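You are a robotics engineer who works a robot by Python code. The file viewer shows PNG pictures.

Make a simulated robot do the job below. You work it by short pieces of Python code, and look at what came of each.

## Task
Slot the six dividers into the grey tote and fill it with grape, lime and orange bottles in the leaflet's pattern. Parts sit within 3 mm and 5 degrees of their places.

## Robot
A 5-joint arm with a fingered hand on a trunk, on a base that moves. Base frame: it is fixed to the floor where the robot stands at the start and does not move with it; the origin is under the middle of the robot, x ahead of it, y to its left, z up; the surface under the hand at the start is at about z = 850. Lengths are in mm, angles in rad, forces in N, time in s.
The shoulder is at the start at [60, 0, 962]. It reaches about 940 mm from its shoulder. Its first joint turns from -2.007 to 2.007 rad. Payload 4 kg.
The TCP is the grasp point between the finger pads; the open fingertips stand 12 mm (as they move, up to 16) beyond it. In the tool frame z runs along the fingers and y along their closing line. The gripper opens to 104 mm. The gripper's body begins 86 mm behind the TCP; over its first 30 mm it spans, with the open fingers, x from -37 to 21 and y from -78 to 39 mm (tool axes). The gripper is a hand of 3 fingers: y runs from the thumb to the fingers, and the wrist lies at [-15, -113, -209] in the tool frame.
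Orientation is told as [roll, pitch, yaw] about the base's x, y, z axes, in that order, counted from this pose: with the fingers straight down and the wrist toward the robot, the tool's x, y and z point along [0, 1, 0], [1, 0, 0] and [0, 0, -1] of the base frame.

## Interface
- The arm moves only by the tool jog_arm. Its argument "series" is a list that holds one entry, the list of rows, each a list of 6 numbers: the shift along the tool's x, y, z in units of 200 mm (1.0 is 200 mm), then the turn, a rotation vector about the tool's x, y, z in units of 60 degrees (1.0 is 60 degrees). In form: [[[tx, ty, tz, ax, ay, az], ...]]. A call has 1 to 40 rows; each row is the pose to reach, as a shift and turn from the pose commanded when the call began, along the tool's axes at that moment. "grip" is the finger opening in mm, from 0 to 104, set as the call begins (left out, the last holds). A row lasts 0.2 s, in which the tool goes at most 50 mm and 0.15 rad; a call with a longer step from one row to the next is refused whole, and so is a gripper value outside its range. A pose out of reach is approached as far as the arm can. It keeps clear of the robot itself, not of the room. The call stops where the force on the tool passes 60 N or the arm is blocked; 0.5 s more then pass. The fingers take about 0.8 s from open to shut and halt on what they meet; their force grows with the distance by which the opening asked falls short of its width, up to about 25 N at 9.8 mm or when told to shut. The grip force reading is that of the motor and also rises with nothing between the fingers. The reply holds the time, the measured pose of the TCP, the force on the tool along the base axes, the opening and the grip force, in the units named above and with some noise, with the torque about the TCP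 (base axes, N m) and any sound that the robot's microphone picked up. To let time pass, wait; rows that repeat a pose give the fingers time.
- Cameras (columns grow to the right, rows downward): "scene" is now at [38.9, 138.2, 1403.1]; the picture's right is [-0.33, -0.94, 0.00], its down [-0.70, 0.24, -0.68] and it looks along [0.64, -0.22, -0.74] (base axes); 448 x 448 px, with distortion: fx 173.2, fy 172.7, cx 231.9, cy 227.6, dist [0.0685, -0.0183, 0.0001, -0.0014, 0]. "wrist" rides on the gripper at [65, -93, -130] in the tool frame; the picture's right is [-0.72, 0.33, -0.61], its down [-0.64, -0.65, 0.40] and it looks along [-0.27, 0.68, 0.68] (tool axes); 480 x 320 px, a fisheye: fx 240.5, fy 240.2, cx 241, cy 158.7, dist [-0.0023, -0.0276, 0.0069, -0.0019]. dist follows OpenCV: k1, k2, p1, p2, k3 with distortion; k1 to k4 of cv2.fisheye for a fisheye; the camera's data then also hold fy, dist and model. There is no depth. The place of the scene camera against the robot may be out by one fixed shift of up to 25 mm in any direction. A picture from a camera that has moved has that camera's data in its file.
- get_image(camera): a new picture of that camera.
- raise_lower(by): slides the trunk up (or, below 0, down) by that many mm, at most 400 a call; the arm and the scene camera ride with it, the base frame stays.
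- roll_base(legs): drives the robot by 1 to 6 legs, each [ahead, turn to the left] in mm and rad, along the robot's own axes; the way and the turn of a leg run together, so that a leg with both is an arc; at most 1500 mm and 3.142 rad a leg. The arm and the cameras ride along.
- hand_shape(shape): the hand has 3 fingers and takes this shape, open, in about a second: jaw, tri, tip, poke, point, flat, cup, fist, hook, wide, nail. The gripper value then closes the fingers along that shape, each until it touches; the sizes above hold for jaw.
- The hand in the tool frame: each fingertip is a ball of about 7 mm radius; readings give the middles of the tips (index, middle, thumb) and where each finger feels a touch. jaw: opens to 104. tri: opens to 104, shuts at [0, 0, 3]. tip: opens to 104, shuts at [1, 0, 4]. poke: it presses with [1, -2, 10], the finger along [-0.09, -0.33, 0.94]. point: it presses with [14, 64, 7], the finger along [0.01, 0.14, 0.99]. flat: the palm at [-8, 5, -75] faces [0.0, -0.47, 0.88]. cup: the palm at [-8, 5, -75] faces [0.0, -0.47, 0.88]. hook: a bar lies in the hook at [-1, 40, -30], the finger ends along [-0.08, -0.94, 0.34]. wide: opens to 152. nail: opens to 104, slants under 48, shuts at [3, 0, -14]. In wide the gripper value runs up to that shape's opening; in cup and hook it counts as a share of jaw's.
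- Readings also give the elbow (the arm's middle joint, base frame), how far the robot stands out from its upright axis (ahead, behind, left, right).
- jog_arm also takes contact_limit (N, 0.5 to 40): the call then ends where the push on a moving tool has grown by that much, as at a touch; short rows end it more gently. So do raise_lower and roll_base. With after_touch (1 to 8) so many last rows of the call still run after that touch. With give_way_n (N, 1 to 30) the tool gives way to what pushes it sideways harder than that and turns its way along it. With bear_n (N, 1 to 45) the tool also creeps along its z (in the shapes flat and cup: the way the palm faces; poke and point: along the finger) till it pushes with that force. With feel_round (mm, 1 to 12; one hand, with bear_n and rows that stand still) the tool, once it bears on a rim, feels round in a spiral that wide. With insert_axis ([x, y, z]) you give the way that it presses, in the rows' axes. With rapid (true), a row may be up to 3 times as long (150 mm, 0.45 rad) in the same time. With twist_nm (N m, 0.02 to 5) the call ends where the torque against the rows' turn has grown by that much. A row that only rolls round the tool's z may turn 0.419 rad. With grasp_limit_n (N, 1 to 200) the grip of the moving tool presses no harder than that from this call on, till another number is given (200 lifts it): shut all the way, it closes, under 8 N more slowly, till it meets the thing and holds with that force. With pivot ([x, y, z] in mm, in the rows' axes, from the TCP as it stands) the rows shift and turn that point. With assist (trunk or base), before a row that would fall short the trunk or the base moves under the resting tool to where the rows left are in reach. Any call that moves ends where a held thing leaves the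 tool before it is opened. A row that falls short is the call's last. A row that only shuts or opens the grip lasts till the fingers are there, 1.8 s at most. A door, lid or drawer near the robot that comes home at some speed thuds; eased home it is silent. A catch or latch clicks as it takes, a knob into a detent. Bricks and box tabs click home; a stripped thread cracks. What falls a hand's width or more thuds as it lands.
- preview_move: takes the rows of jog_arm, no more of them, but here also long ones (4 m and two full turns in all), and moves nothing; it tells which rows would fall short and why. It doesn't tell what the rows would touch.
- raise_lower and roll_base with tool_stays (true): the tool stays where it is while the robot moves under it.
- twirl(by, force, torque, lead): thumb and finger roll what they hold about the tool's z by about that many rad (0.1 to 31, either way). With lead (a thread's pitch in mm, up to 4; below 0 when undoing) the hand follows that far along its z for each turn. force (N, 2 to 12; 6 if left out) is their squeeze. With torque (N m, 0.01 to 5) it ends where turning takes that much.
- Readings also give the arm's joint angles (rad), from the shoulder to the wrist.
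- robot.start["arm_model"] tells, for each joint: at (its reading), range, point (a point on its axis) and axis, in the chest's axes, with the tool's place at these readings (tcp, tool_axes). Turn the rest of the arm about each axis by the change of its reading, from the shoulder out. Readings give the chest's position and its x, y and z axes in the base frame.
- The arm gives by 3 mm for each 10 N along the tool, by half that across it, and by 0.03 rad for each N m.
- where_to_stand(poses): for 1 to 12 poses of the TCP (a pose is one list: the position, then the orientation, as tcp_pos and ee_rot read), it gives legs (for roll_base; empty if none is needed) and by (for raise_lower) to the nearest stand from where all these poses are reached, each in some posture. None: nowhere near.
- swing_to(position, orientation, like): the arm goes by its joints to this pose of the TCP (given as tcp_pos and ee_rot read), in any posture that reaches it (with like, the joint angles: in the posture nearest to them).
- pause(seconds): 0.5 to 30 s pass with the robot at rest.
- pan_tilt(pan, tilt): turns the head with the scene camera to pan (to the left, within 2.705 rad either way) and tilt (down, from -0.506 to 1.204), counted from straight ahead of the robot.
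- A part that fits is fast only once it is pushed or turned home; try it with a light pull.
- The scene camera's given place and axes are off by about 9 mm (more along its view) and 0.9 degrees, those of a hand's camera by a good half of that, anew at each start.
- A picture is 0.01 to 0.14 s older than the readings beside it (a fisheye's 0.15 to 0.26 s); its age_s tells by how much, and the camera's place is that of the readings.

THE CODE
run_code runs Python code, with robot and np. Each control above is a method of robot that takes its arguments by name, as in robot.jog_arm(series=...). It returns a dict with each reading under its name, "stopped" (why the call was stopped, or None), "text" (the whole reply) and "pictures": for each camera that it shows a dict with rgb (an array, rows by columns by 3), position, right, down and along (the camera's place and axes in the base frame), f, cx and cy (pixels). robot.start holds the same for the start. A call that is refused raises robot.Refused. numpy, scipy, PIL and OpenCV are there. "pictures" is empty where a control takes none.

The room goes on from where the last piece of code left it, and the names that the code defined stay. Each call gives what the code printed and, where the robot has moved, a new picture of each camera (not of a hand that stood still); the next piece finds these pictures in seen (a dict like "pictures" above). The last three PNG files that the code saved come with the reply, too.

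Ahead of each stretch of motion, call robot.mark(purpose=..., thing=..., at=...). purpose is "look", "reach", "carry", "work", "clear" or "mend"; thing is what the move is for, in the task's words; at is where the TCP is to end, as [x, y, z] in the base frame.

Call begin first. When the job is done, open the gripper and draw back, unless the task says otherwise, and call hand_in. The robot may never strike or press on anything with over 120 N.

Request:
begin()

```text
The code runs in /workdir/runs/start0.
time: 0.0
tcp_pos: [584.8, -335.6, 1019.5]
ee_rot: [0.004, 0.0, -0.598]
force: [-0.5, 0.0, -0.2]
wrist_torque: [0.0, 0.01, 0.01]
opening: 103.7
gripper_force: 0.0
shape: jaw
fingertips: [[6.2, 57.4, 3.1], [-10.8, 59.3, 4.3], [0.0, -59.3, 2.2]]
joint angles: [0.593, 0.363, 0.0, 1.419, 0.0, 0.714, 0.005]
elbow: [189.1, -87.4, 1266.7]
trunk travel left (down, up): [-475.0, 515.0]
robot x, y, heading: [-1.7, -0.5, 0.003]
stands out: [648.0, 286.0, 326.0, 395.0]
chest position: [-0.6, 0.5, 962.6]
chest axes: [[1.0, 0.0, 0.0], [0.0, 1.0, 0.0], [0.0, 0.0, 1.0]]
head pan, tilt: [-0.337, 0.827]
at 0 s; pictures: scene, wrist
```

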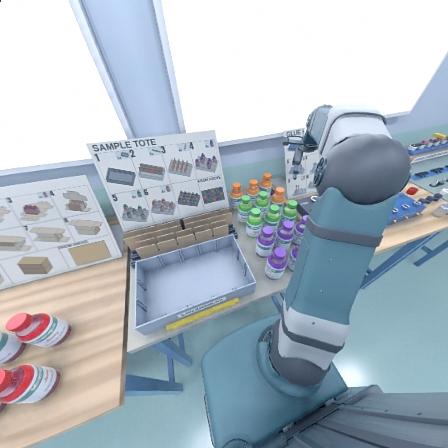

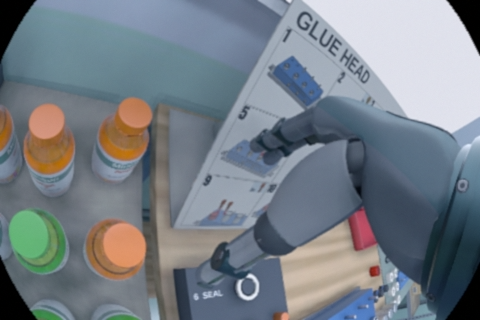

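```python
import cv2, json, os
from PIL import Image
print(os.getcwd())
s=robot.start
for k,v in s.items():
    if k!='pictures': print(k, v)
for c,p in s['pictures'].items():
    print(c,{k:v for k,v in p.items() if k!='rgb'})
im=s['pictures']['scene']['rgb']
def big(im,box,sc,name):
    x0,y0,x1,y1=box
    Image.fromarray(im[y0:y1,x0:x1]).resize(((x1-x0)*sc,(y1-y0)*sc),Image.BICUBIC).save(name)
big(im,(80,120,240,240),7,'a.png')
big(im,(110,160,330,350),5,'b.png')
```

```text
/workdir/runs/start0
stopped None
text time: 0.0
tcp_pos: [584.8, -335.6, 1019.5]
ee_rot: [0.004, 0.0, -0.598]
force: [-0.5, 0.0, -0.2]
wrist_torque: [0.0, 0.01, 0.01]
opening: 103.7
gripper_force: 0.0
shape: jaw
fingertips: [[6.2, 57.4, 3.1], [-10.8, 59.3, 4.3], [0.0, -59.3, 2.2]]
joint angles: [0.593, 0.363, 0.0, 1.419, 0.0, 0.714, 0.005]
elbow: [189.1, -87.4, 1266.7]
trunk travel left (down, up): [-475.0, 515.0]
robot x, y, heading: [-1.7, -0.5, 0.003]
stands out: [648.0, 286.0, 326.0, 395.0]
chest position: [-0.6, 0.5, 962.6]
chest axes: [[1.0, 0.0, 0.0], [0.0, 1.0, 0.0], [0.0, 0.0, 1.0]]
head pan, tilt: [-0.337, 0.827]
time 0.0
tcp_pos [584.8, -335.6, 1019.5]
ee_rot [0.004, 0.0, -0.598]
force [-0.5, 0.0, -0.2]
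wrist_torque [0.0, 0.01, 0.01]
opening 103.7
gripper_force 0.0
shape jaw
fingertips [[6.2, 57.4, 3.1], [-10.8, 59.3, 4.3], [0.0, -59.3, 2.2]]
joint angles [0.593, 0.363, 0.0, 1.419, 0.0, 0.714, 0.005]
elbow [189.1, -87.4, 1266.7]
trunk travel left (down, up) [-475.0, 515.0]
robot x, y, heading [-1.7, -0.5, 0.003]
stands out [648.0, 286.0, 326.0, 395.0]
chest position [-0.6, 0.5, 962.6]
chest axes [[1.0, 0.0, 0.0], [0.0, 1.0, 0.0], [0.0, 0.0, 1.0]]
head pan, tilt [-0.337, 0.827]
arm_model {'at': [0.59289, 0.36233, 0.0, 1.41878, 0.0, 0.71471, 0.00593], 'range': [[-1.95477, 1.95477], [-0.31416, 2.70526], [0.0, 0.0], [0.03491, 2.56563], [0.0, 0.0], [-2.00713, 2.00713], [-3.00197, 3.00197]], 'point': [[60.0, 0.0, -99.9], [60.0, 0.0, 0.1], [89.9, -20.2, 95.3], [188.7, -86.7, 304.2], [287.2, -153.1, 317.0], [482.8, -284.9, 266.7], [517.7, -308.4, 210.8]], 'axis': [[0.0, 0.0, -1.0], [0.5587, 0.8293, 0.0], [0.0, 0.0, 0.0], [0.5587, 0.8293, 0.0], [0.0, 0.0, 0.0], [0.5587, 0.8293, 0.0], [0.4992, -0.3363, -0.7986]], 'slides': [False, False, False, False, False, False, False], 'tcp': [585.5, -335.6, 57.5], 'tool_axes': [[0.5626, 0.8267, 0.0035], [0.8267, -0.5626, 0.0001], [0.0021, 0.0029, -1.0]]}
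scene {'position': array([  38.9,  138.2, 1403.1]), 'right': array([-0.3306, -0.9438,  0.    ]), 'down': array([-0.6953,  0.2435, -0.6762]), 'along': array([ 0.6382, -0.2236, -0.7367]), 'f': 173.2, 'cx': 231.9, 'cy': 227.6, 'fy': 172.7, 'dist': array([ 0.0685, -0.0183,  0.0001, -0.0014,  0.    ]), 'model': 'radial', 'age_s': 0.031}
wrist {'position': array([ 543.5, -230.3, 1148.6]), 'right': array([-0.1356, -0.7804,  0.6104]), 'down': array([-0.8993, -0.1615, -0.4064]), 'along': array([ 0.4158, -0.6041, -0.6799]), 'f': 240.5, 'cx': 241.0, 'cy': 158.7, 'fy': 240.2, 'dist': array([-0.0023, -0.0276,  0.0069, -0.0019]), 'model': 'fisheye', 'age_s': 0.241}
at 0 s; pictures: a.png, b.png
```

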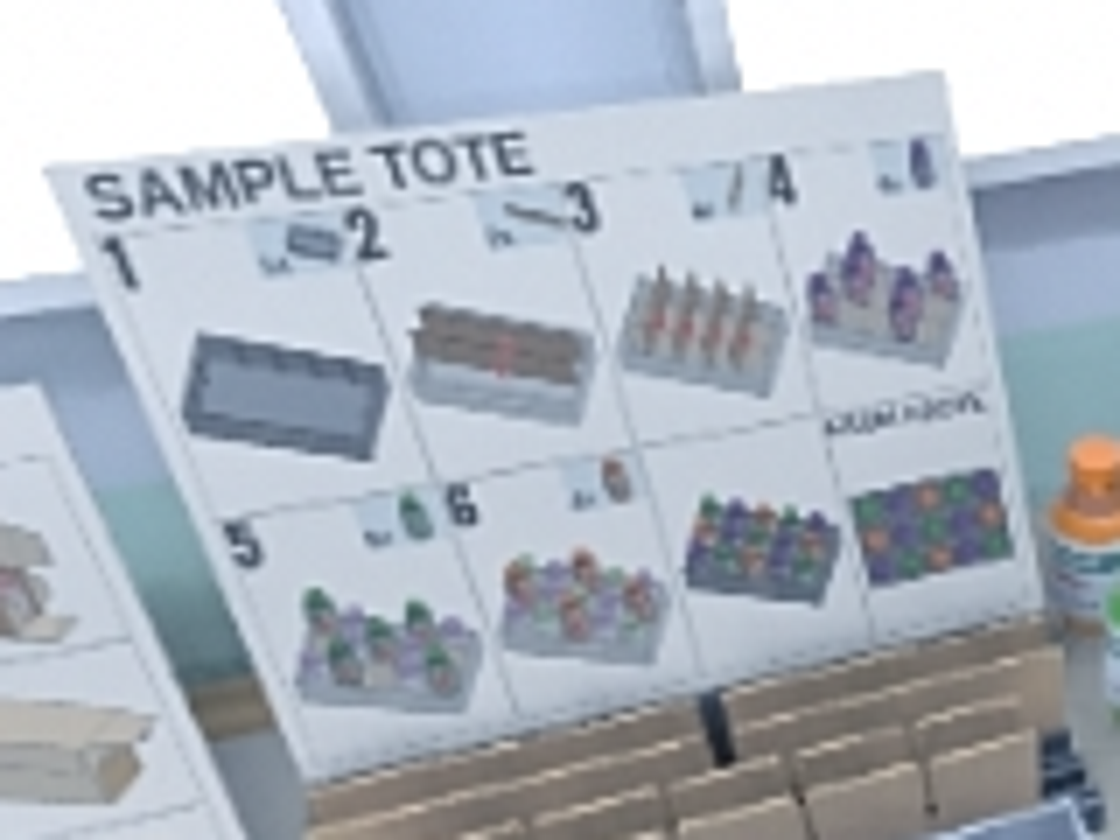

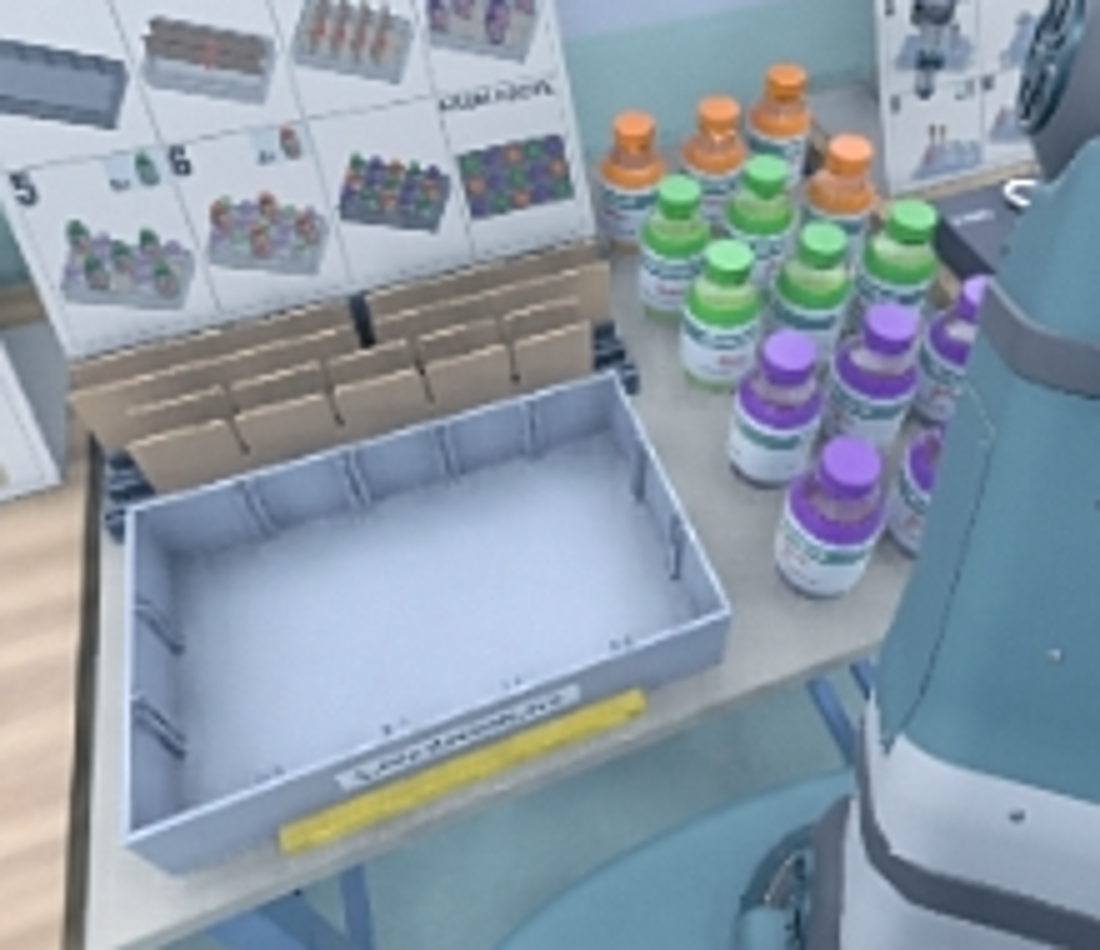

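```python
from scipy.spatial.transform import Rotation as Rot
from scipy.optimize import least_squares
np.set_printoptions(precision=3,suppress=True,linewidth=150)
def camK(c): return np.array([[c['f'],0,c['cx']],[0,c['fy'],c['cy']],[0,0,1.]])
def camR(c):
    M=np.array([c['right'],c['down'],c['along']],float).T
    U,_,Vt=np.linalg.svd(M); return U@Vt
def proj(c,P):
    P=np.atleast_2d(np.array(P,float)); Q=(P-c['position'])@camR(c)
    if c['model']=='fisheye':
        r=np.hypot(Q[:,0],Q[:,1]); th=np.arctan2(r,Q[:,2]); k=c['dist']
        td=th*(1+k[0]*th**2+k[1]*th**4+k[2]*th**6+k[3]*th**8)
        s=td/np.maximum(r,1e-9)
        return np.c_[c['f']*Q[:,0]*s+c['cx'],c['fy']*Q[:,1]*s+c['cy']]
    x=Q[:,0]/Q[:,2];y=Q[:,1]/Q[:,2];r2=x*x+y*y;k1,k2,p1,p2,k3=c['dist']
    g=1+k1*r2+k2*r2**2+k3*r2**3
    return np.c_[c['f']*(x*g+2*p1*x*y+p2*(r2+2*x*x))+c['cx'],c['fy']*(y*g+p1*(r2+2*y*y)+2*p2*x*y)+c['cy']]
def ray(c,uv):
    uv=np.atleast_2d(np.array(uv,float))
    if c['model']=='fisheye':
        x=(uv[:,0]-c['cx'])/c['f'];y=(uv[:,1]-c['cy'])/c['fy'];td=np.hypot(x,y);th=td.copy();k=c['dist']
        for i in range(30): th=td/(1+k[0]*th**2+k[1]*th**4+k[2]*th**6+k[3]*th**8)
        s=np.sin(th)/np.maximum(td,1e-9); d=np.c_[x*s,y*s,np.cos(th)]
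    else:
        p=cv2.undistortPointsIter(uv.reshape(-1,1,2),camK(c),np.array(c['dist']),None,None,(3,100,1e-9)).reshape(-1,2)
        d=np.c_[p,np.ones(len(p))]; d/=np.linalg.norm(d,axis=1)[:,None]
    return d@camR(c).T
def onz(c,uv,z):
    d=ray(c,uv); t=(z-c['position'][2])/d[:,2]; return c['position']+d*t[:,None]
def snap(cam,n=6):
    ims=[];ps=[]
    for i in range(n):
        r=robot.get_image(camera=cam); p=r['pictures'][cam] if 'pictures' in r else r
        ims.append(p['rgb'].astype(np.float32)); ps.append(p)
    c=dict(ps[-1]); 
    for k in ('position','right','down','along'): c[k]=np.mean([p[k] for p in ps],0)
    c['f32']=np.mean(ims,0); c['rgb']=np.clip(c['f32']+.5,0,255).astype(np.uint8); c['ps']=[p['position'] for p in ps]
    c['last']={k:v for k,v in r.items() if k!='pictures'}
    return c
S0=snap('scene',8)
print(S0['ps'], S0['last'])
W0=snap('wrist',4)
print(W0['ps'])
print('table pts',onz(S0,[[128,351],[287,288],[126,250],[167,330],[239,302]],850))
for z in (900,920,940): print(z,onz(S0,[[135.5,262],[233,234.5],[255.5,282.5],[135.5,327.5]],z))
big(S0['rgb'],(195,175,235,215),24,'a.png')
big(S0['rgb'],(115,200,265,345),7,'b.png')
```

```text
[array([  38.9,  138.2, 1403.1]), array([  38.9,  138.2, 1403.1]), array([  38.9,  138.2, 1403.1]), array([  38.9,  138.2, 1403.1]), array([  38.9,  138.2, 1403.1]), array([  38.9,  138.2, 1403.1]), array([  38.9,  138.2, 1403.1]), array([  38.9,  138.2, 1403.1])] {'stopped': None, 'text': 'taken', 'taken': ''}
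[array([ 543.5, -230.3, 1148.6]), array([ 543.5, -230.3, 1148.6]), array([ 543.5, -230.3, 1148.6]), array([ 543.5, -230.3, 1148.6])]
table pts [[ 201.328  361.392  850.   ]
 [ 206.708 -110.458  850.   ]
 [ 541.558  387.043  850.   ]
 [ 214.575  265.791  850.   ]
 [ 216.348   52.707  850.   ]]
900 [[434.321 333.555 900.   ]
 [439.628  -6.62  900.   ]
 [236.98   -7.178 900.   ]
 [231.867 327.209 900.   ]]
920 [[418.601 325.789 920.   ]
 [423.697  -0.863 920.   ]
 [229.105  -1.399 920.   ]
 [224.196 319.695 920.   ]]
940 [[402.882 318.023 940.   ]
 [407.767   4.894 940.   ]
 [221.231   4.38  940.   ]
 [216.525 312.181 940.   ]]
at 0 s; pictures: a.png, b.png
```

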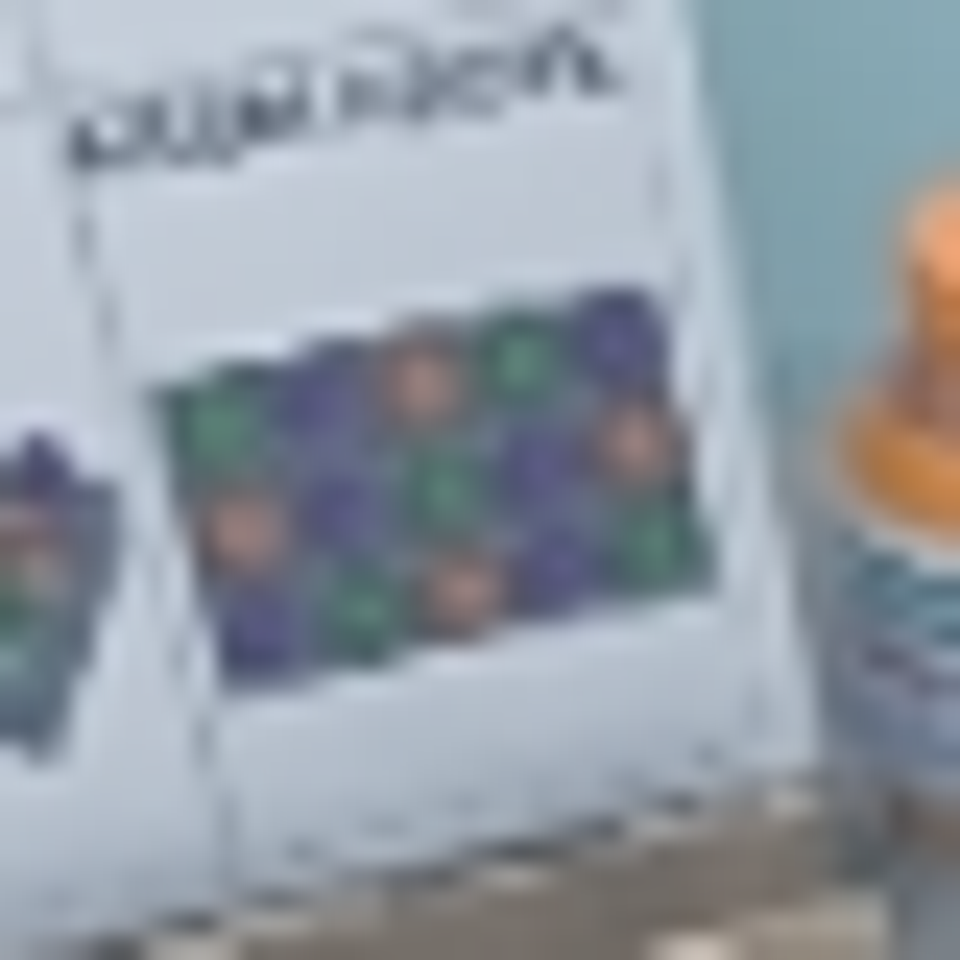

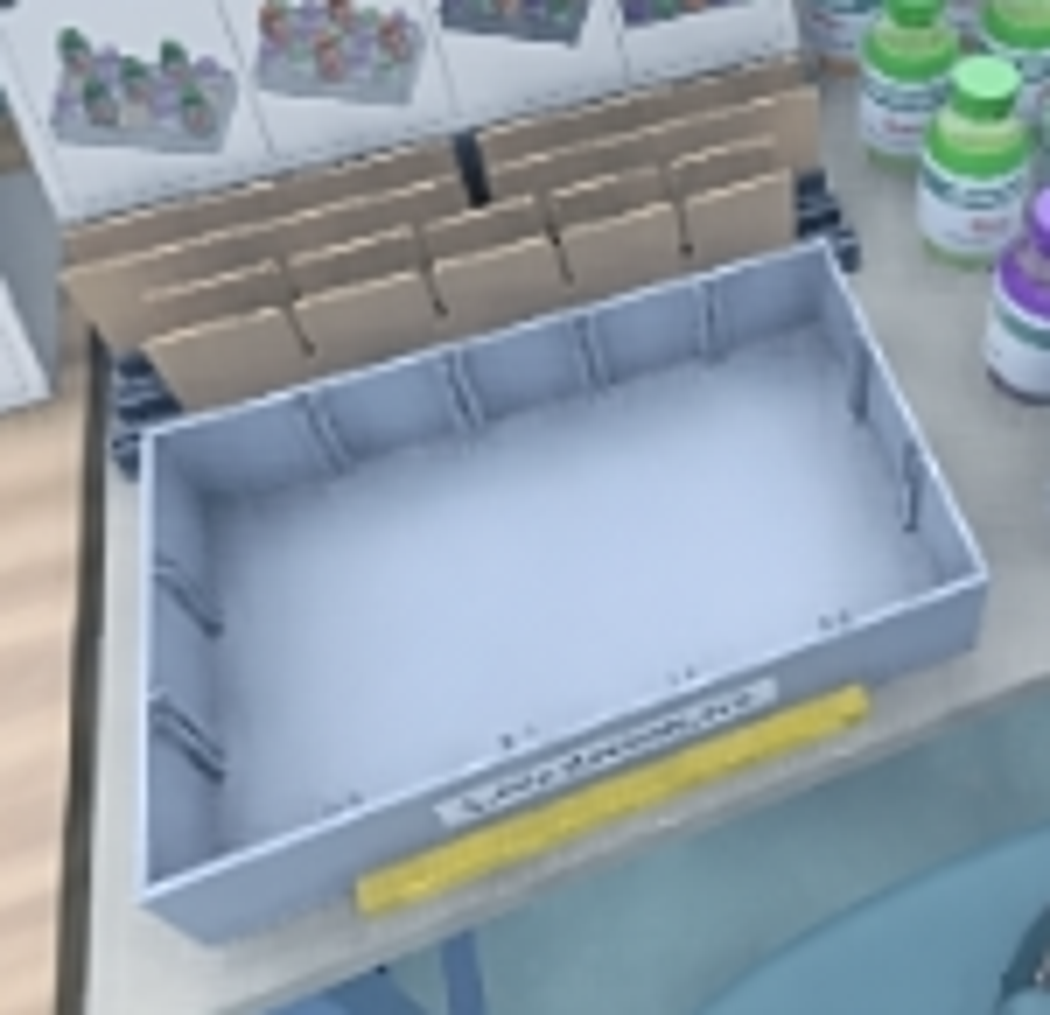

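```python
robot.mark(purpose="look",thing="tote, table legs and free floor",at=[584.8,-335.6,1019.5])
r=robot.pan_tilt(pan=0.15,tilt=1.0)
S1=snap('scene',8)
r=robot.pan_tilt(pan=1.6,tilt=1.1)
S2=snap('scene',4)
print(r['text'])
for c in (S1,S2): print({k:c[k] for k in ('position','right','down','along')})
big(S1['rgb'],(0,0,448,448),2,'a.png')
big(S2['rgb'],(0,0,448,448),2,'b.png')
```

```text
time: 3.3
tcp_pos: [584.8, -335.6, 1019.5]
ee_rot: [0.004, 0.0, -0.598]
force: [0.7, -0.1, -0.4]
wrist_torque: [-0.01, -0.01, 0.01]
opening: 103.7
gripper_force: 0.2
shape: jaw
fingertips: [[6.2, 57.4, 3.1], [-10.8, 59.3, 4.3], [0.0, -59.3, 2.2]]
joint angles: [0.593, 0.363, 0.0, 1.419, 0.0, 0.714, 0.005]
elbow: [189.1, -87.4, 1266.7]
trunk travel left (down, up): [-475.0, 515.0]
robot x, y, heading: [-1.7, -0.5, 0.003]
stands out: [648.0, 286.0, 326.0, 395.0]
chest position: [-0.6, 0.5, 962.6]
chest axes: [[1.0, 0.0, 0.0], [0.0, 1.0, 0.0], [0.0, 0.0, 1.0]]
head pan, tilt: [1.6, 1.1]
{'position': array([  29. ,  186.3, 1386.2]), 'right': array([ 0.149, -0.989,  0.   ]), 'down': array([-0.832, -0.125, -0.54 ]), 'along': array([ 0.534,  0.081, -0.842])}
{'position': array([ -62.3,  253.1, 1377.8]), 'right': array([1.   , 0.029, 0.   ]), 'down': array([ 0.026, -0.891, -0.454]), 'along': array([-0.013,  0.454, -0.891])}
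at 3 s; pictures: scene, wrist, a.png, b.png
```

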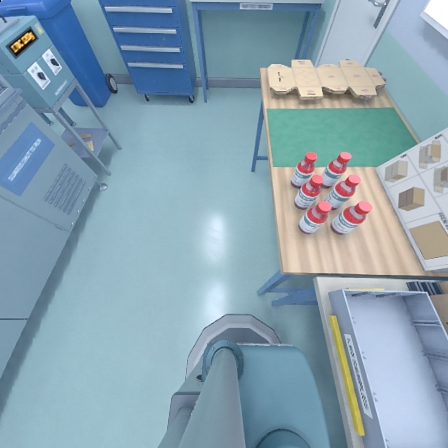

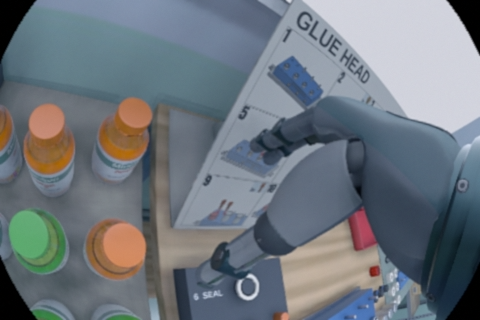

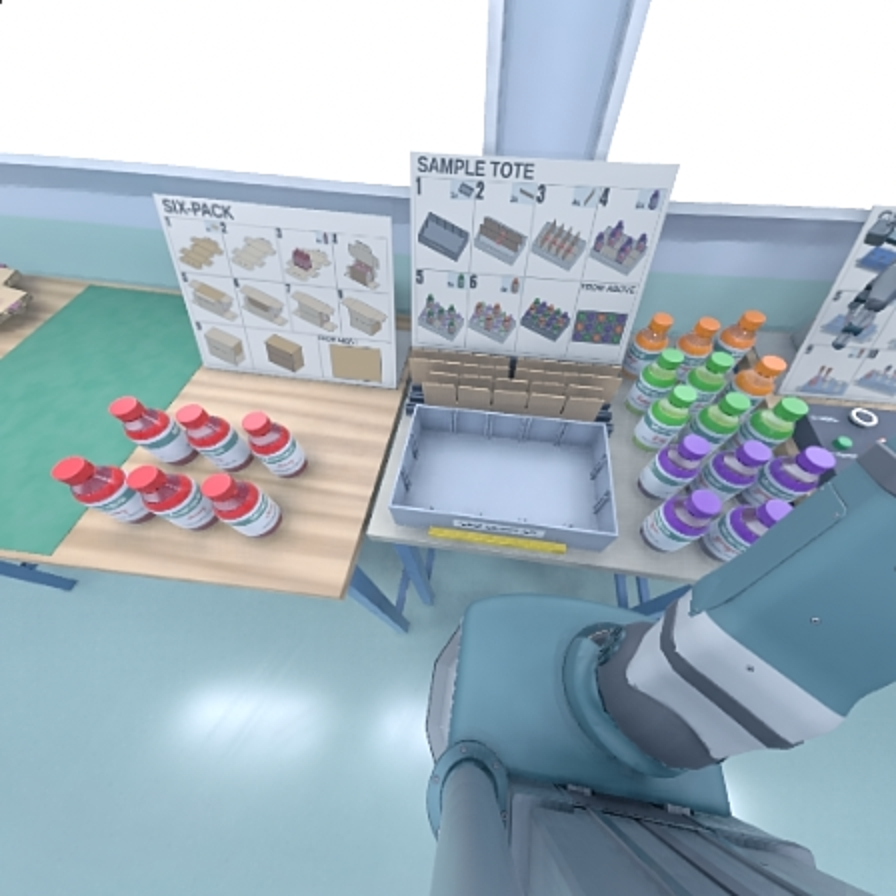

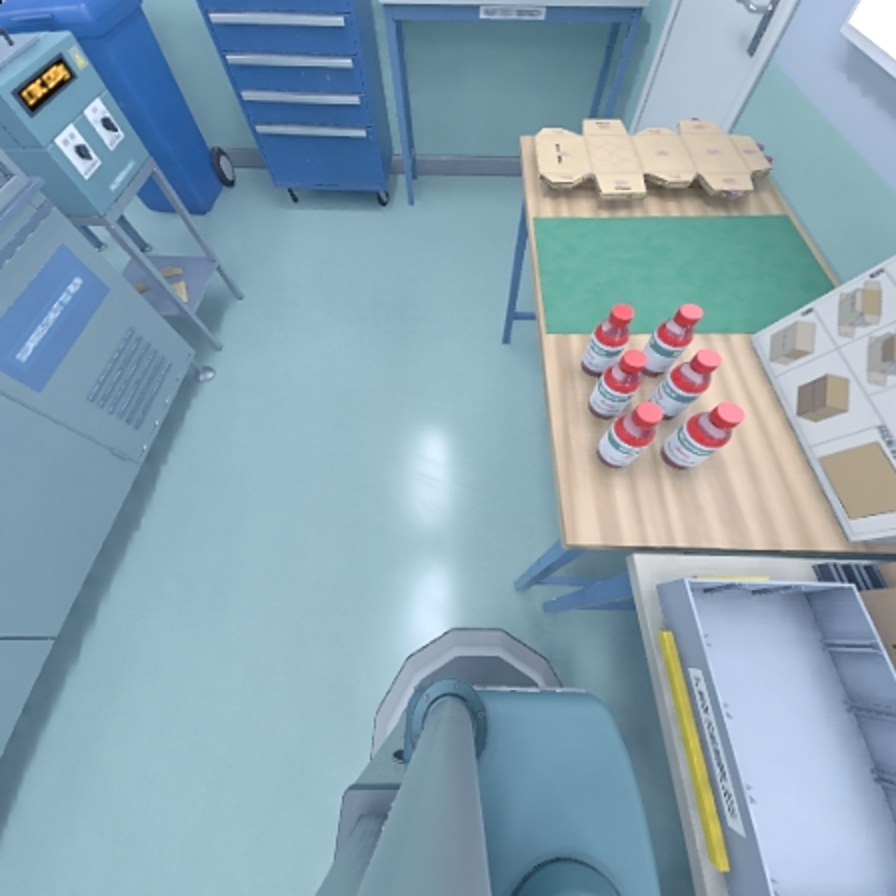

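```python
r=robot.pan_tilt(pan=-1.75,tilt=0.85)
S3=snap('scene',4)
big(S3['rgb'],(0,0,448,448),2,'a.png')
def ortho(c,z,xr,yr,res,img=None):
    xs=np.arange(xr[1],xr[0],-res); ys=np.arange(yr[1],yr[0],-res)
    X,Y=np.meshgrid(xs,ys,indexing='ij'); P=np.c_[X.ravel(),Y.ravel(),np.full(X.size,z)]
    uv=proj(c,P); Q=(P-c['position'])@camR(c)
    if c['model']!='fisheye': uv[(Q[:,2]<=0)|(np.hypot(Q[:,0],Q[:,1])>2.0*Q[:,2])]=-10
    return cv2.remap(c['rgb'] if img is None else img,uv[:,0].reshape(X.shape).astype(np.float32),uv[:,1].reshape(X.shape).astype(np.float32),cv2.INTER_CUBIC)
def grid(o,xr,yr,res,step):
    o=o.copy()
    for x in np.arange(np.ceil(xr[0]/step)*step,xr[1],step):
        v=int(round((xr[1]-x)/res)); cv2.line(o,(0,v),(o.shape[1],v),(255,255,0),1); cv2.putText(o,'%d'%x,(2,v-2),0,0.4,(255,0,0),1)
    for y in np.arange(np.ceil(yr[0]/step)*step,yr[1],step):
        u=int(round((yr[1]-y)/res)); cv2.line(o,(u,0),(u,o.shape[0]),(255,255,0),1); cv2.putText(o,'%d'%y,(u+2,12),0,0.4,(255,0,0),1)
    return o
xr=(-1600,900);yr=(-2000,2000)
A=ortho(S2,0,xr,yr,3.5);B=ortho(S3,0,xr,yr,3.5)
h=A.shape[1]//2; M=A.copy(); M[:,h:]=B[:,h:]
Image.fromarray(grid(M,xr,yr,3.5,250)).save('b.png')
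```

```text
at 7 s; pictures: scene, wrist, a.png, b.png
```

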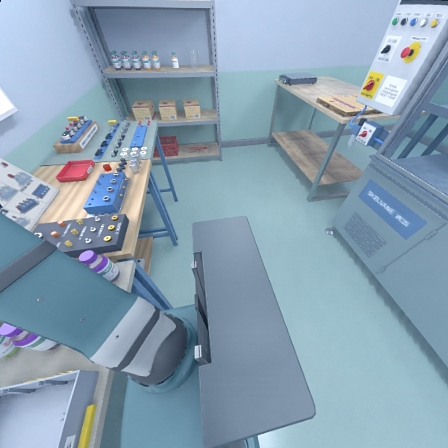

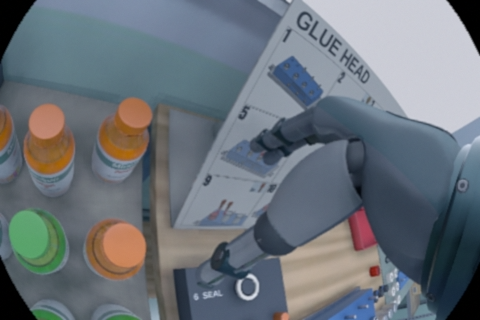

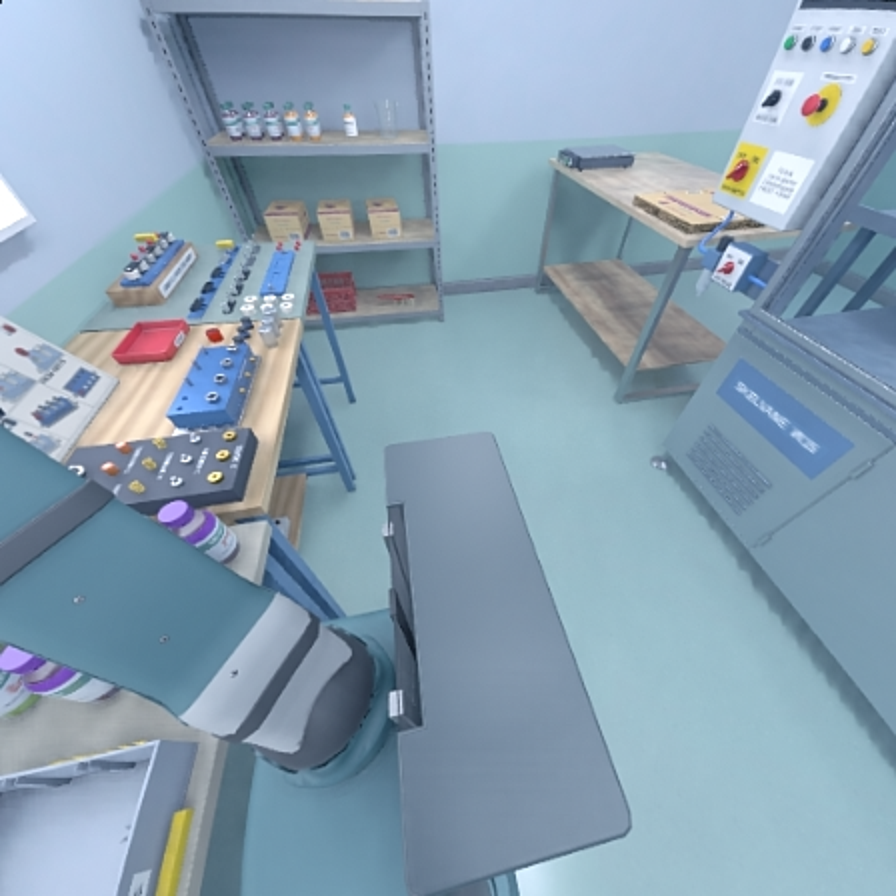

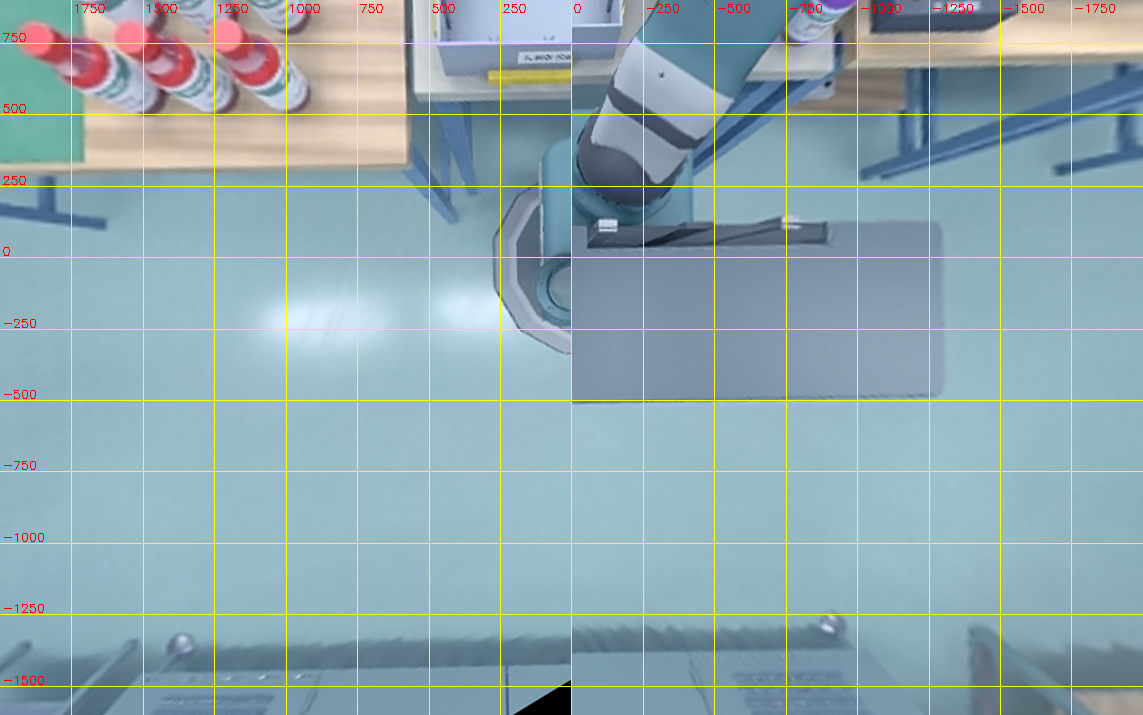

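```python
def zoom(c,box,sc,name,pts=None,lines=None,step=None,img=None,gain=None):
    x0,y0,x1,y1=box
    im=c['rgb'] if img is None else img
    M=np.array([[sc,0,-(x0-.5)*sc-.5],[0,sc,-(y0-.5)*sc-.5]],float)
    src=im
    if gain is not None:
        src=np.clip((c.get('f32',im).astype(np.float32)-gain[0])*255/(gain[1]-gain[0]),0,255).astype(np.uint8)
    o=cv2.warpAffine(src,M,(int((x1-x0)*sc),int((y1-y0)*sc)),flags=cv2.INTER_CUBIC)
    T=lambda p:(int(round((M[0,0]*p[0]+M[0,2])*16)),int(round((M[1,1]*p[1]+M[1,2])*16)))
    if step:
        for u in range(int(np.ceil(x0/step)*step),x1,step):
            a=int(sc*u+M[0,2]); cv2.line(o,(a,0),(a,8),(255,0,0),1); cv2.putText(o,str(u),(a+2,20),0,0.4,(255,0,0),1)
        for v in range(int(np.ceil(y0/step)*step),y1,step):
            a=int(sc*v+M[1,2]); cv2.line(o,(0,a),(8,a),(255,0,0),1); cv2.putText(o,str(v),(10,a+4),0,0.4,(255,0,0),1)
    if lines is not None:
        for L in lines:
            col=(255,0,0)
            if len(L)==3: col=L[2]
            uv=proj(c,np.linspace(L[0],L[1],16))
            for i in range(15): cv2.line(o,T(uv[i]),T(uv[i+1]),col,1,cv2.LINE_AA,4)
    if pts is not None:
        for p in pts: cv2.circle(o,T(p),48,(255,0,0),1,cv2.LINE_AA,4)
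    if name: Image.fromarray(o).save(name)
    return o
zoom(S1,(185,165,325,285),8,'a.png',step=10)
zoom(S1,(300,145,430,290),7,'b.png',step=10)
zoom(S2,(300,265,448,448),6,'c.png',step=10)
```

```text
at 7 s; pictures: a.png, b.png, c.png
```

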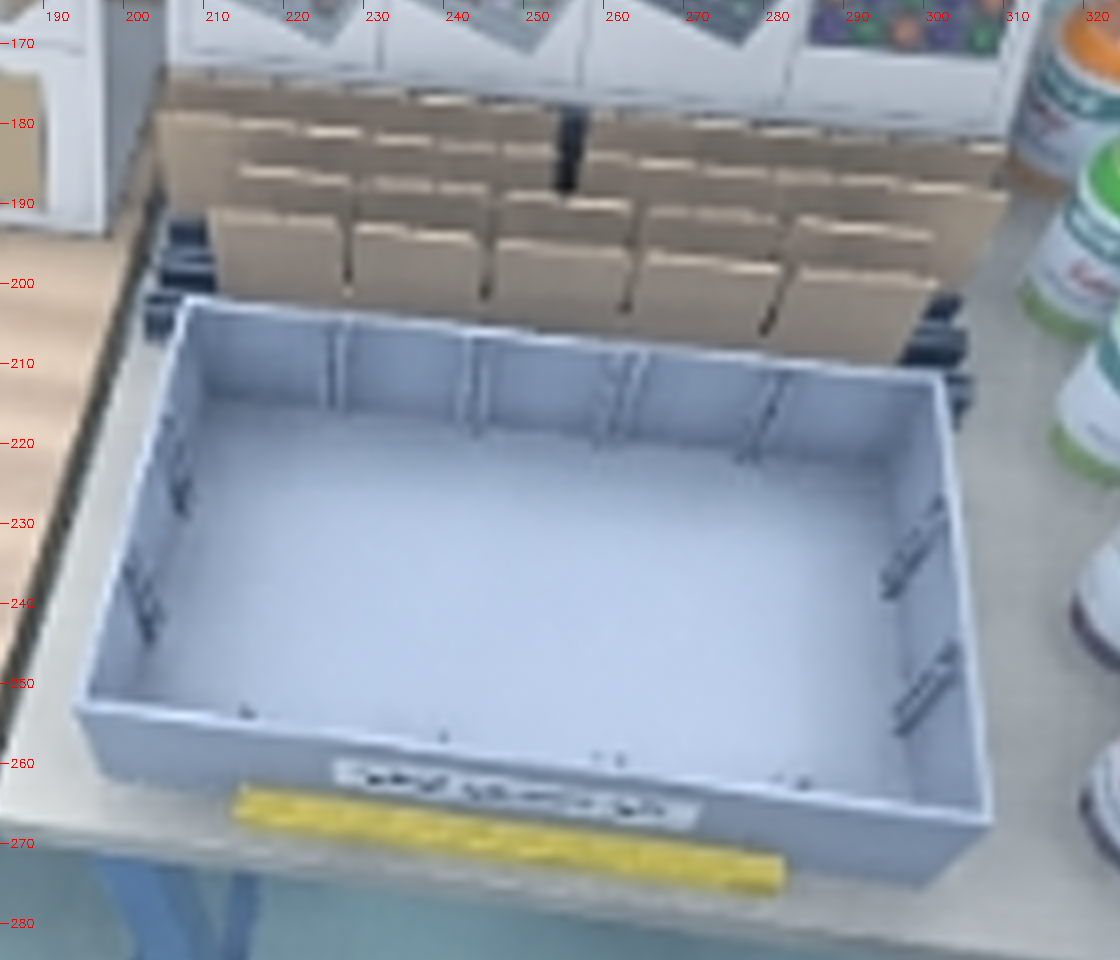

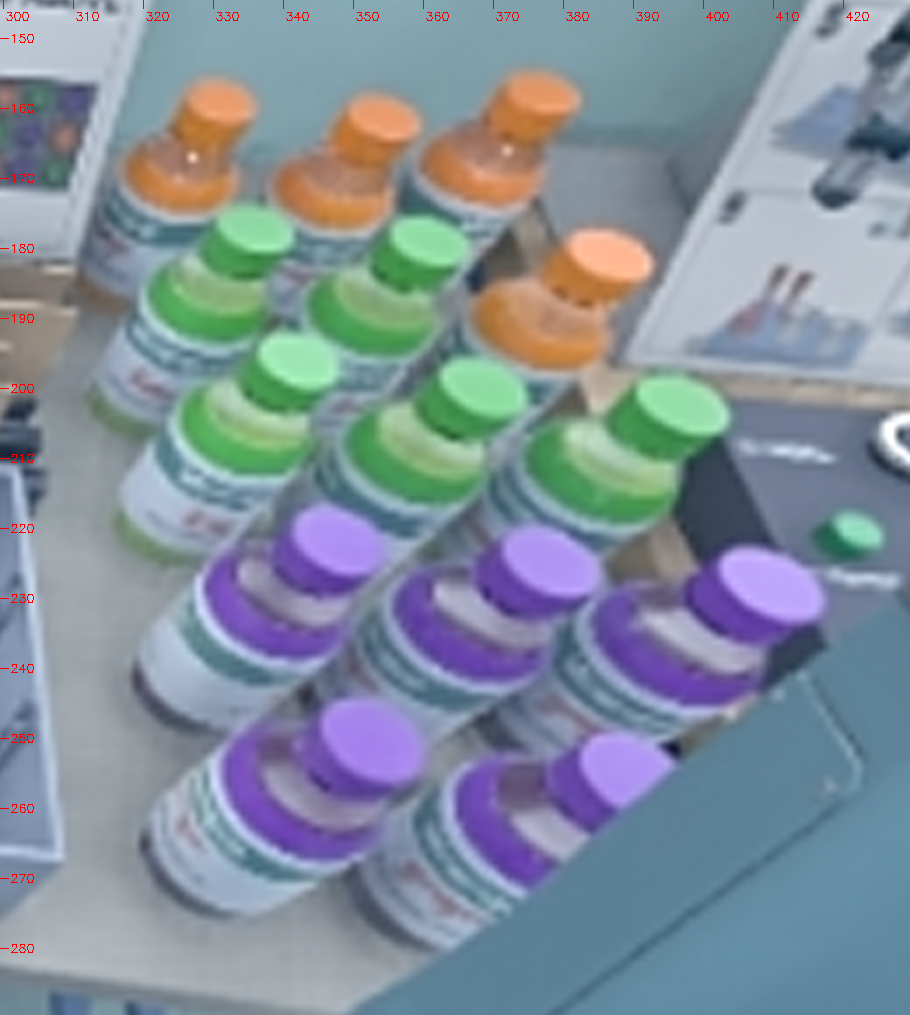

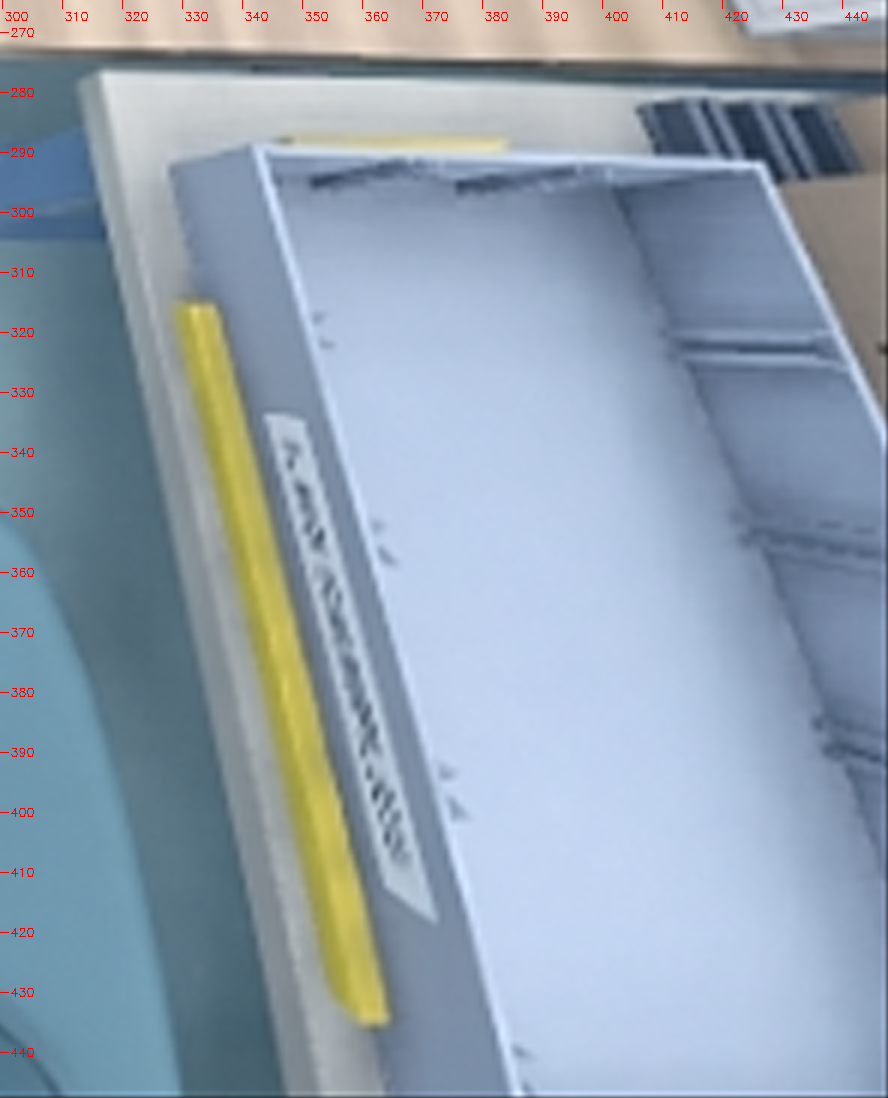

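```python
def tri(obs):
    A=np.zeros((3,3));b=np.zeros(3)
    for c,uv in obs:
        d=ray(c,uv)[0];M=np.eye(3)-np.outer(d,d);A+=M;b+=M@c['position']
    P=np.linalg.solve(A,b)
    return P,[np.round(proj(c,P)[0]-uv,1).tolist() for c,uv in obs]
def zp(box,sc,X,Y): return np.array([box[0]-.5+(X+.5)/sc,box[1]-.5+(Y+.5)/sc])
z0=lambda X,Y:zp((115,200),7,X,Y); z1=lambda X,Y:zp((185,165),8,X,Y); z2=lambda X,Y:zp((300,265),6,X,Y)
print('BL',tri([(S0,z0(143,433)),(S1,z1(187,298)),(S2,z2(766,163))]))
print('FL',tri([(S0,z0(140,903)),(S1,z1(76,709)),(S2,z2(253,144))]))
print('FLb',tri([(S0,z0(205,943)),(S1,z1(102,774)),(S2,z2(169,166))]))
print('BR',tri([(S0,z0(826,240)),(S1,z1(942,374))]))
print('FR',tri([(S0,z0(987,580)),(S1,z1(991,821))]))
print('rim',onz(S1,[z1(187,298),z1(942,374),z1(991,821),z1(76,709)],915))
print('bottom',onz(S1,[z1(102,774),z1(925,886)],850))
for z in (915,925,935):
    print(z,'div tops',onz(S1,[z1(207,211),z1(937,279),z1(238,169),z1(932,233),z1(157,114),z1(556,151),z1(582,154),z1(1006,194),z1(165,82),z1(1005,147)],z).round(0).tolist())
zb=lambda X,Y:zp((300,145),7,X,Y)
capsS1=[zb(*p) for p in [(219,100),(382,117),(540,93),(610,255),(252,229),(427,240),(297,358),(480,385),(680,403),(338,535),(548,556),(768,580),(372,735),(630,765)]]
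print(onz(S1,capsS1,985).round(0))
zoom(S0,(220,165,320,285),8,'a.png',step=10)
zoom(W0,(0,80,240,320),4,'b.png',step=20)
```

```text
BL (array([443.7  , 337.747, 886.88 ]), [[0.8, 0.7], [0.6, 0.7], [2.3, -1.8]])
FL (array([237.232, 337.   , 874.738]), [[0.7, 0.8], [0.7, 0.7], [1.5, -1.6]])
FLb (array([237.845, 337.907, 801.836]), [[1.0, 1.3], [1.0, 0.9], [2.1, -2.1]])
BR (array([478.88 , -18.815, 855.788]), [[-0.0, -0.0], [0.0, 0.0]])
FR (array([246.96 , -14.795, 874.793]), [[0.0, 0.0], [-0.0, -0.0]])
rim [[423.204 332.019 915.   ]
 [428.791   4.098 915.   ]
 [229.743   1.002 915.   ]
 [222.637 327.849 915.   ]]
bottom [[223.043 329.249 850.   ]
 [226.822   2.661 850.   ]]
915 div tops [[477.0, 335.0, 915.0], [483.0, 3.0, 915.0], [506.0, 326.0, 915.0], [511.0, 4.0, 915.0], [536.0, 372.0, 915.0], [540.0, 177.0, 915.0], [540.0, 165.0, 915.0], [541.0, -31.0, 915.0], [559.0, 374.0, 915.0], [572.0, -33.0, 915.0]]
925 div tops [[467.0, 331.0, 925.0], [474.0, 7.0, 925.0], [496.0, 323.0, 925.0], [501.0, 7.0, 925.0], [526.0, 368.0, 925.0], [529.0, 177.0, 925.0], [529.0, 165.0, 925.0], [530.0, -26.0, 925.0], [548.0, 370.0, 925.0], [561.0, -28.0, 925.0]]
935 div tops [[458.0, 328.0, 935.0], [464.0, 11.0, 935.0], [485.0, 320.0, 935.0], [491.0, 11.0, 935.0], [515.0, 364.0, 935.0], [519.0, 178.0, 935.0], [518.0, 166.0, 935.0], [519.0, -22.0, 935.0], [537.0, 366.0, 935.0], [549.0, -24.0, 935.0]]
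[[ 625.  -81.  985.]
 [ 620. -157.  985.]
 [ 649. -236.  985.]
 [ 531. -235.  985.]
 [ 529.  -83.  985.]
 [ 531. -159.  985.]
 [ 447.  -89.  985.]
 [ 441. -160.  985.]
 [ 442. -236.  985.]
 [ 352.  -88.  985.]
 [ 353. -163.  985.]
 [ 354. -237.  985.]
 [ 264.  -82.  985.]
 [ 266. -164.  985.]]
at 7 s; pictures: a.png, b.png
```

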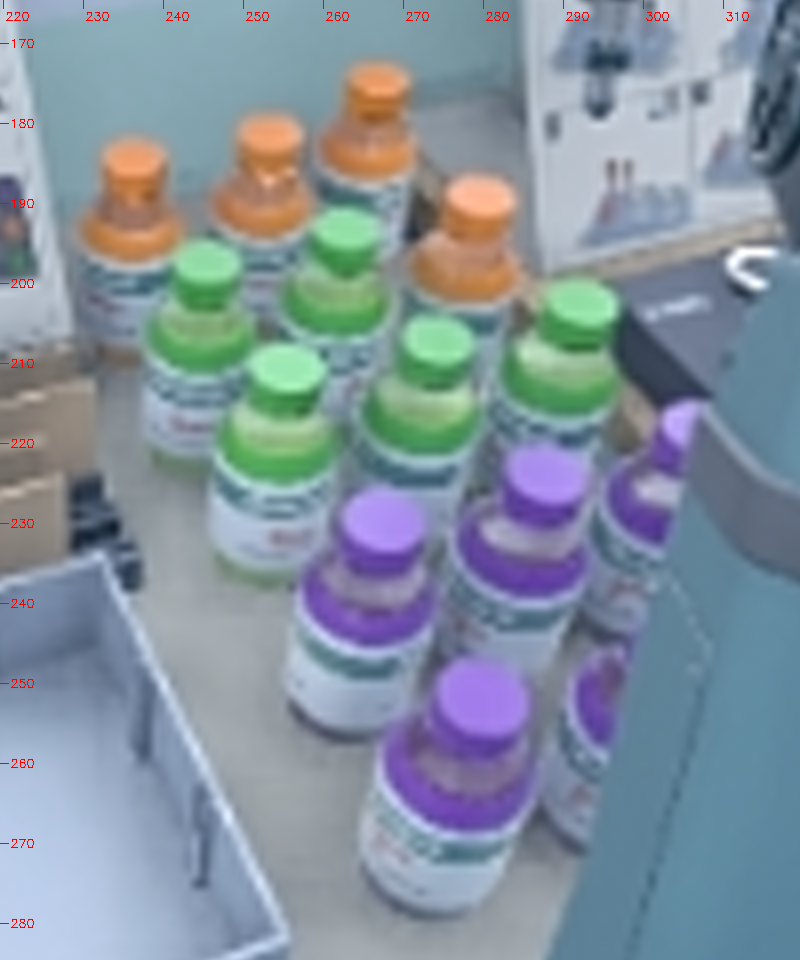

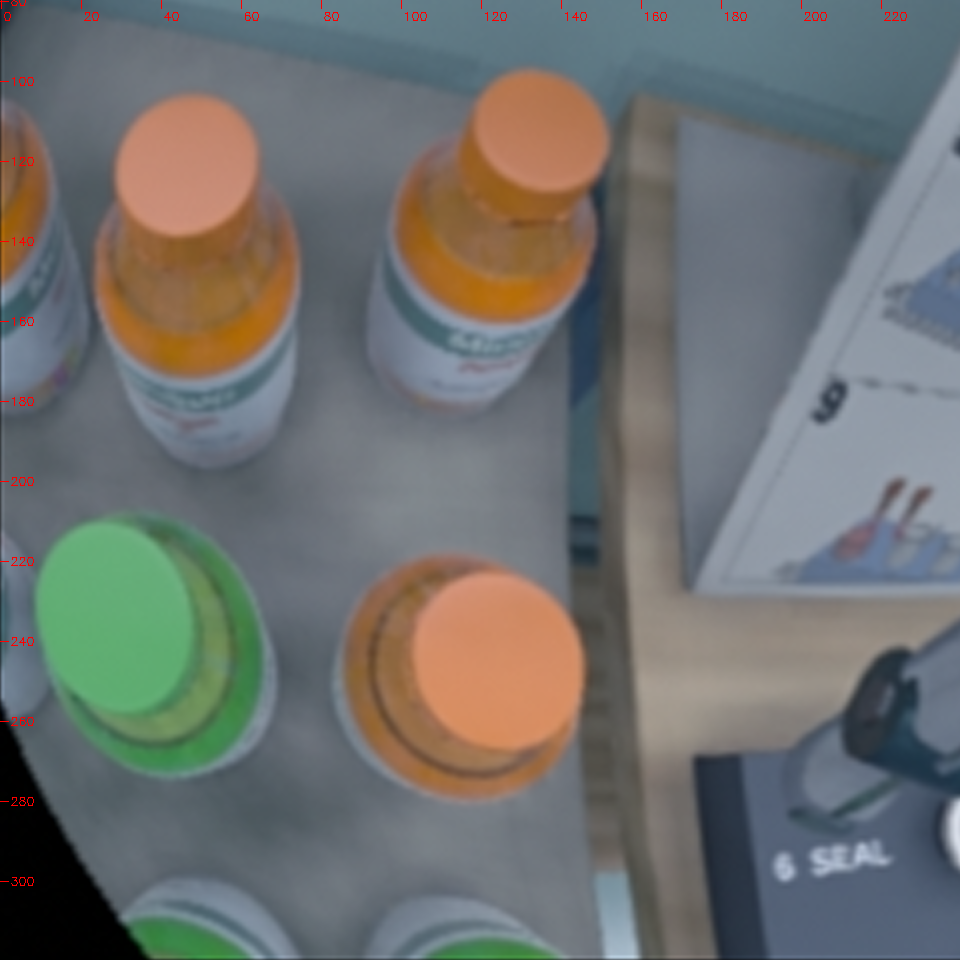

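```python
zw=lambda X,Y:zp((0,80),4,X,Y); zs=lambda X,Y:zp((220,165),8,X,Y)
for nm,w,s0,s1 in [('o2',zw(187,165),zs(271,133),capsS1[1]),('o3',zw(540,131),zs(379,79),capsS1[2]),('o4',zw(499,661),zs(480,196),capsS1[3]),('g2',zw(116,616),zs(344,227),capsS1[5])]:
    print(nm,tri([(W0,w),(S0,s0),(S1,s1)]))
# ---- kinematics
AM=robot.start['arm_model']
R0=np.array([[0,1,0],[1,0,0],[0,0,-1.]]).T
def Rof(e): return Rot.from_euler('xyz',e).as_matrix()@R0
def eof(R): return Rot.from_matrix(R@R0.T).as_euler('xyz')
def rv(v): return Rot.from_rotvec(v).as_matrix()
def orth(M):
    U,_,Vt=np.linalg.svd(M); return U@Vt
JJ=[0,1,3,5,6]
def fk(q,full=False):
    R=np.eye(3);t=np.zeros(3);pts=[]
    for j in JJ:
        a=np.array(AM['axis'][j]);a=a/np.linalg.norm(a);p=np.array(AM['point'][j])
        pts.append(R@p+t)
        Rj=rv(a*(q[j]-AM['at'][j])); t=t+R@(p-Rj@p); R=R@Rj
    P=R@np.array(AM['tcp'])+t; RR=R@orth(np.array(AM['tool_axes']).T)
    return (P,RR,pts) if full else (P,RR)
P,R,pts=fk(AM['at'],True)
print(P,eof(R)); print(Rof([0.004,0,-0.598]).T)
aT=R.T@np.array(AM['axis'][6]); aT/=np.linalg.norm(aT); wT=R.T@(pts[3]-P); print('roll axis',aT,'wrist',wT)
print(r.keys())
print(r['chest axes'],r['robot x, y, heading'])
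```

```text
o2 (array([ 662.886, -185.321,  956.147]), [[-1.2, -4.4], [0.0, 0.7], [0.9, 0.1]])
o3 (array([ 692.572, -269.765,  956.885]), [[-1.9, -4.2], [0.2, 0.7], [1.0, -0.0]])
o4 (array([ 564.547, -265.16 ,  960.114]), [[-3.3, -2.6], [0.3, 0.6], [1.0, -0.4]])
g2 (array([ 566.031, -185.838,  957.813]), [[-3.6, -4.9], [0.4, 0.7], [1.0, -0.1]])
[ 585.5 -335.6   57.5] [ 0.004 -0.    -0.598]
[[ 0.563  0.826  0.004]
 [ 0.826 -0.563  0.   ]
 [ 0.002  0.003 -1.   ]]
roll axis [0.    0.602 0.799] wrist [ -15.125 -113.407 -209.266]
dict_keys(['stopped', 'text', 'time', 'tcp_pos', 'ee_rot', 'force', 'wrist_torque', 'opening', 'gripper_force', 'shape', 'fingertips', 'joint angles', 'elbow', 'trunk travel left (down, up)', 'robot x, y, heading', 'stands out', 'chest position', 'chest axes', 'head pan, tilt', 'pictures'])
[[1.0, 0.0, 0.0], [0.0, 1.0, 0.0], [0.0, 0.0, 1.0]] [-1.7, -0.5, 0.003]
at 7 s; pictures: none, as the robot has not moved
```

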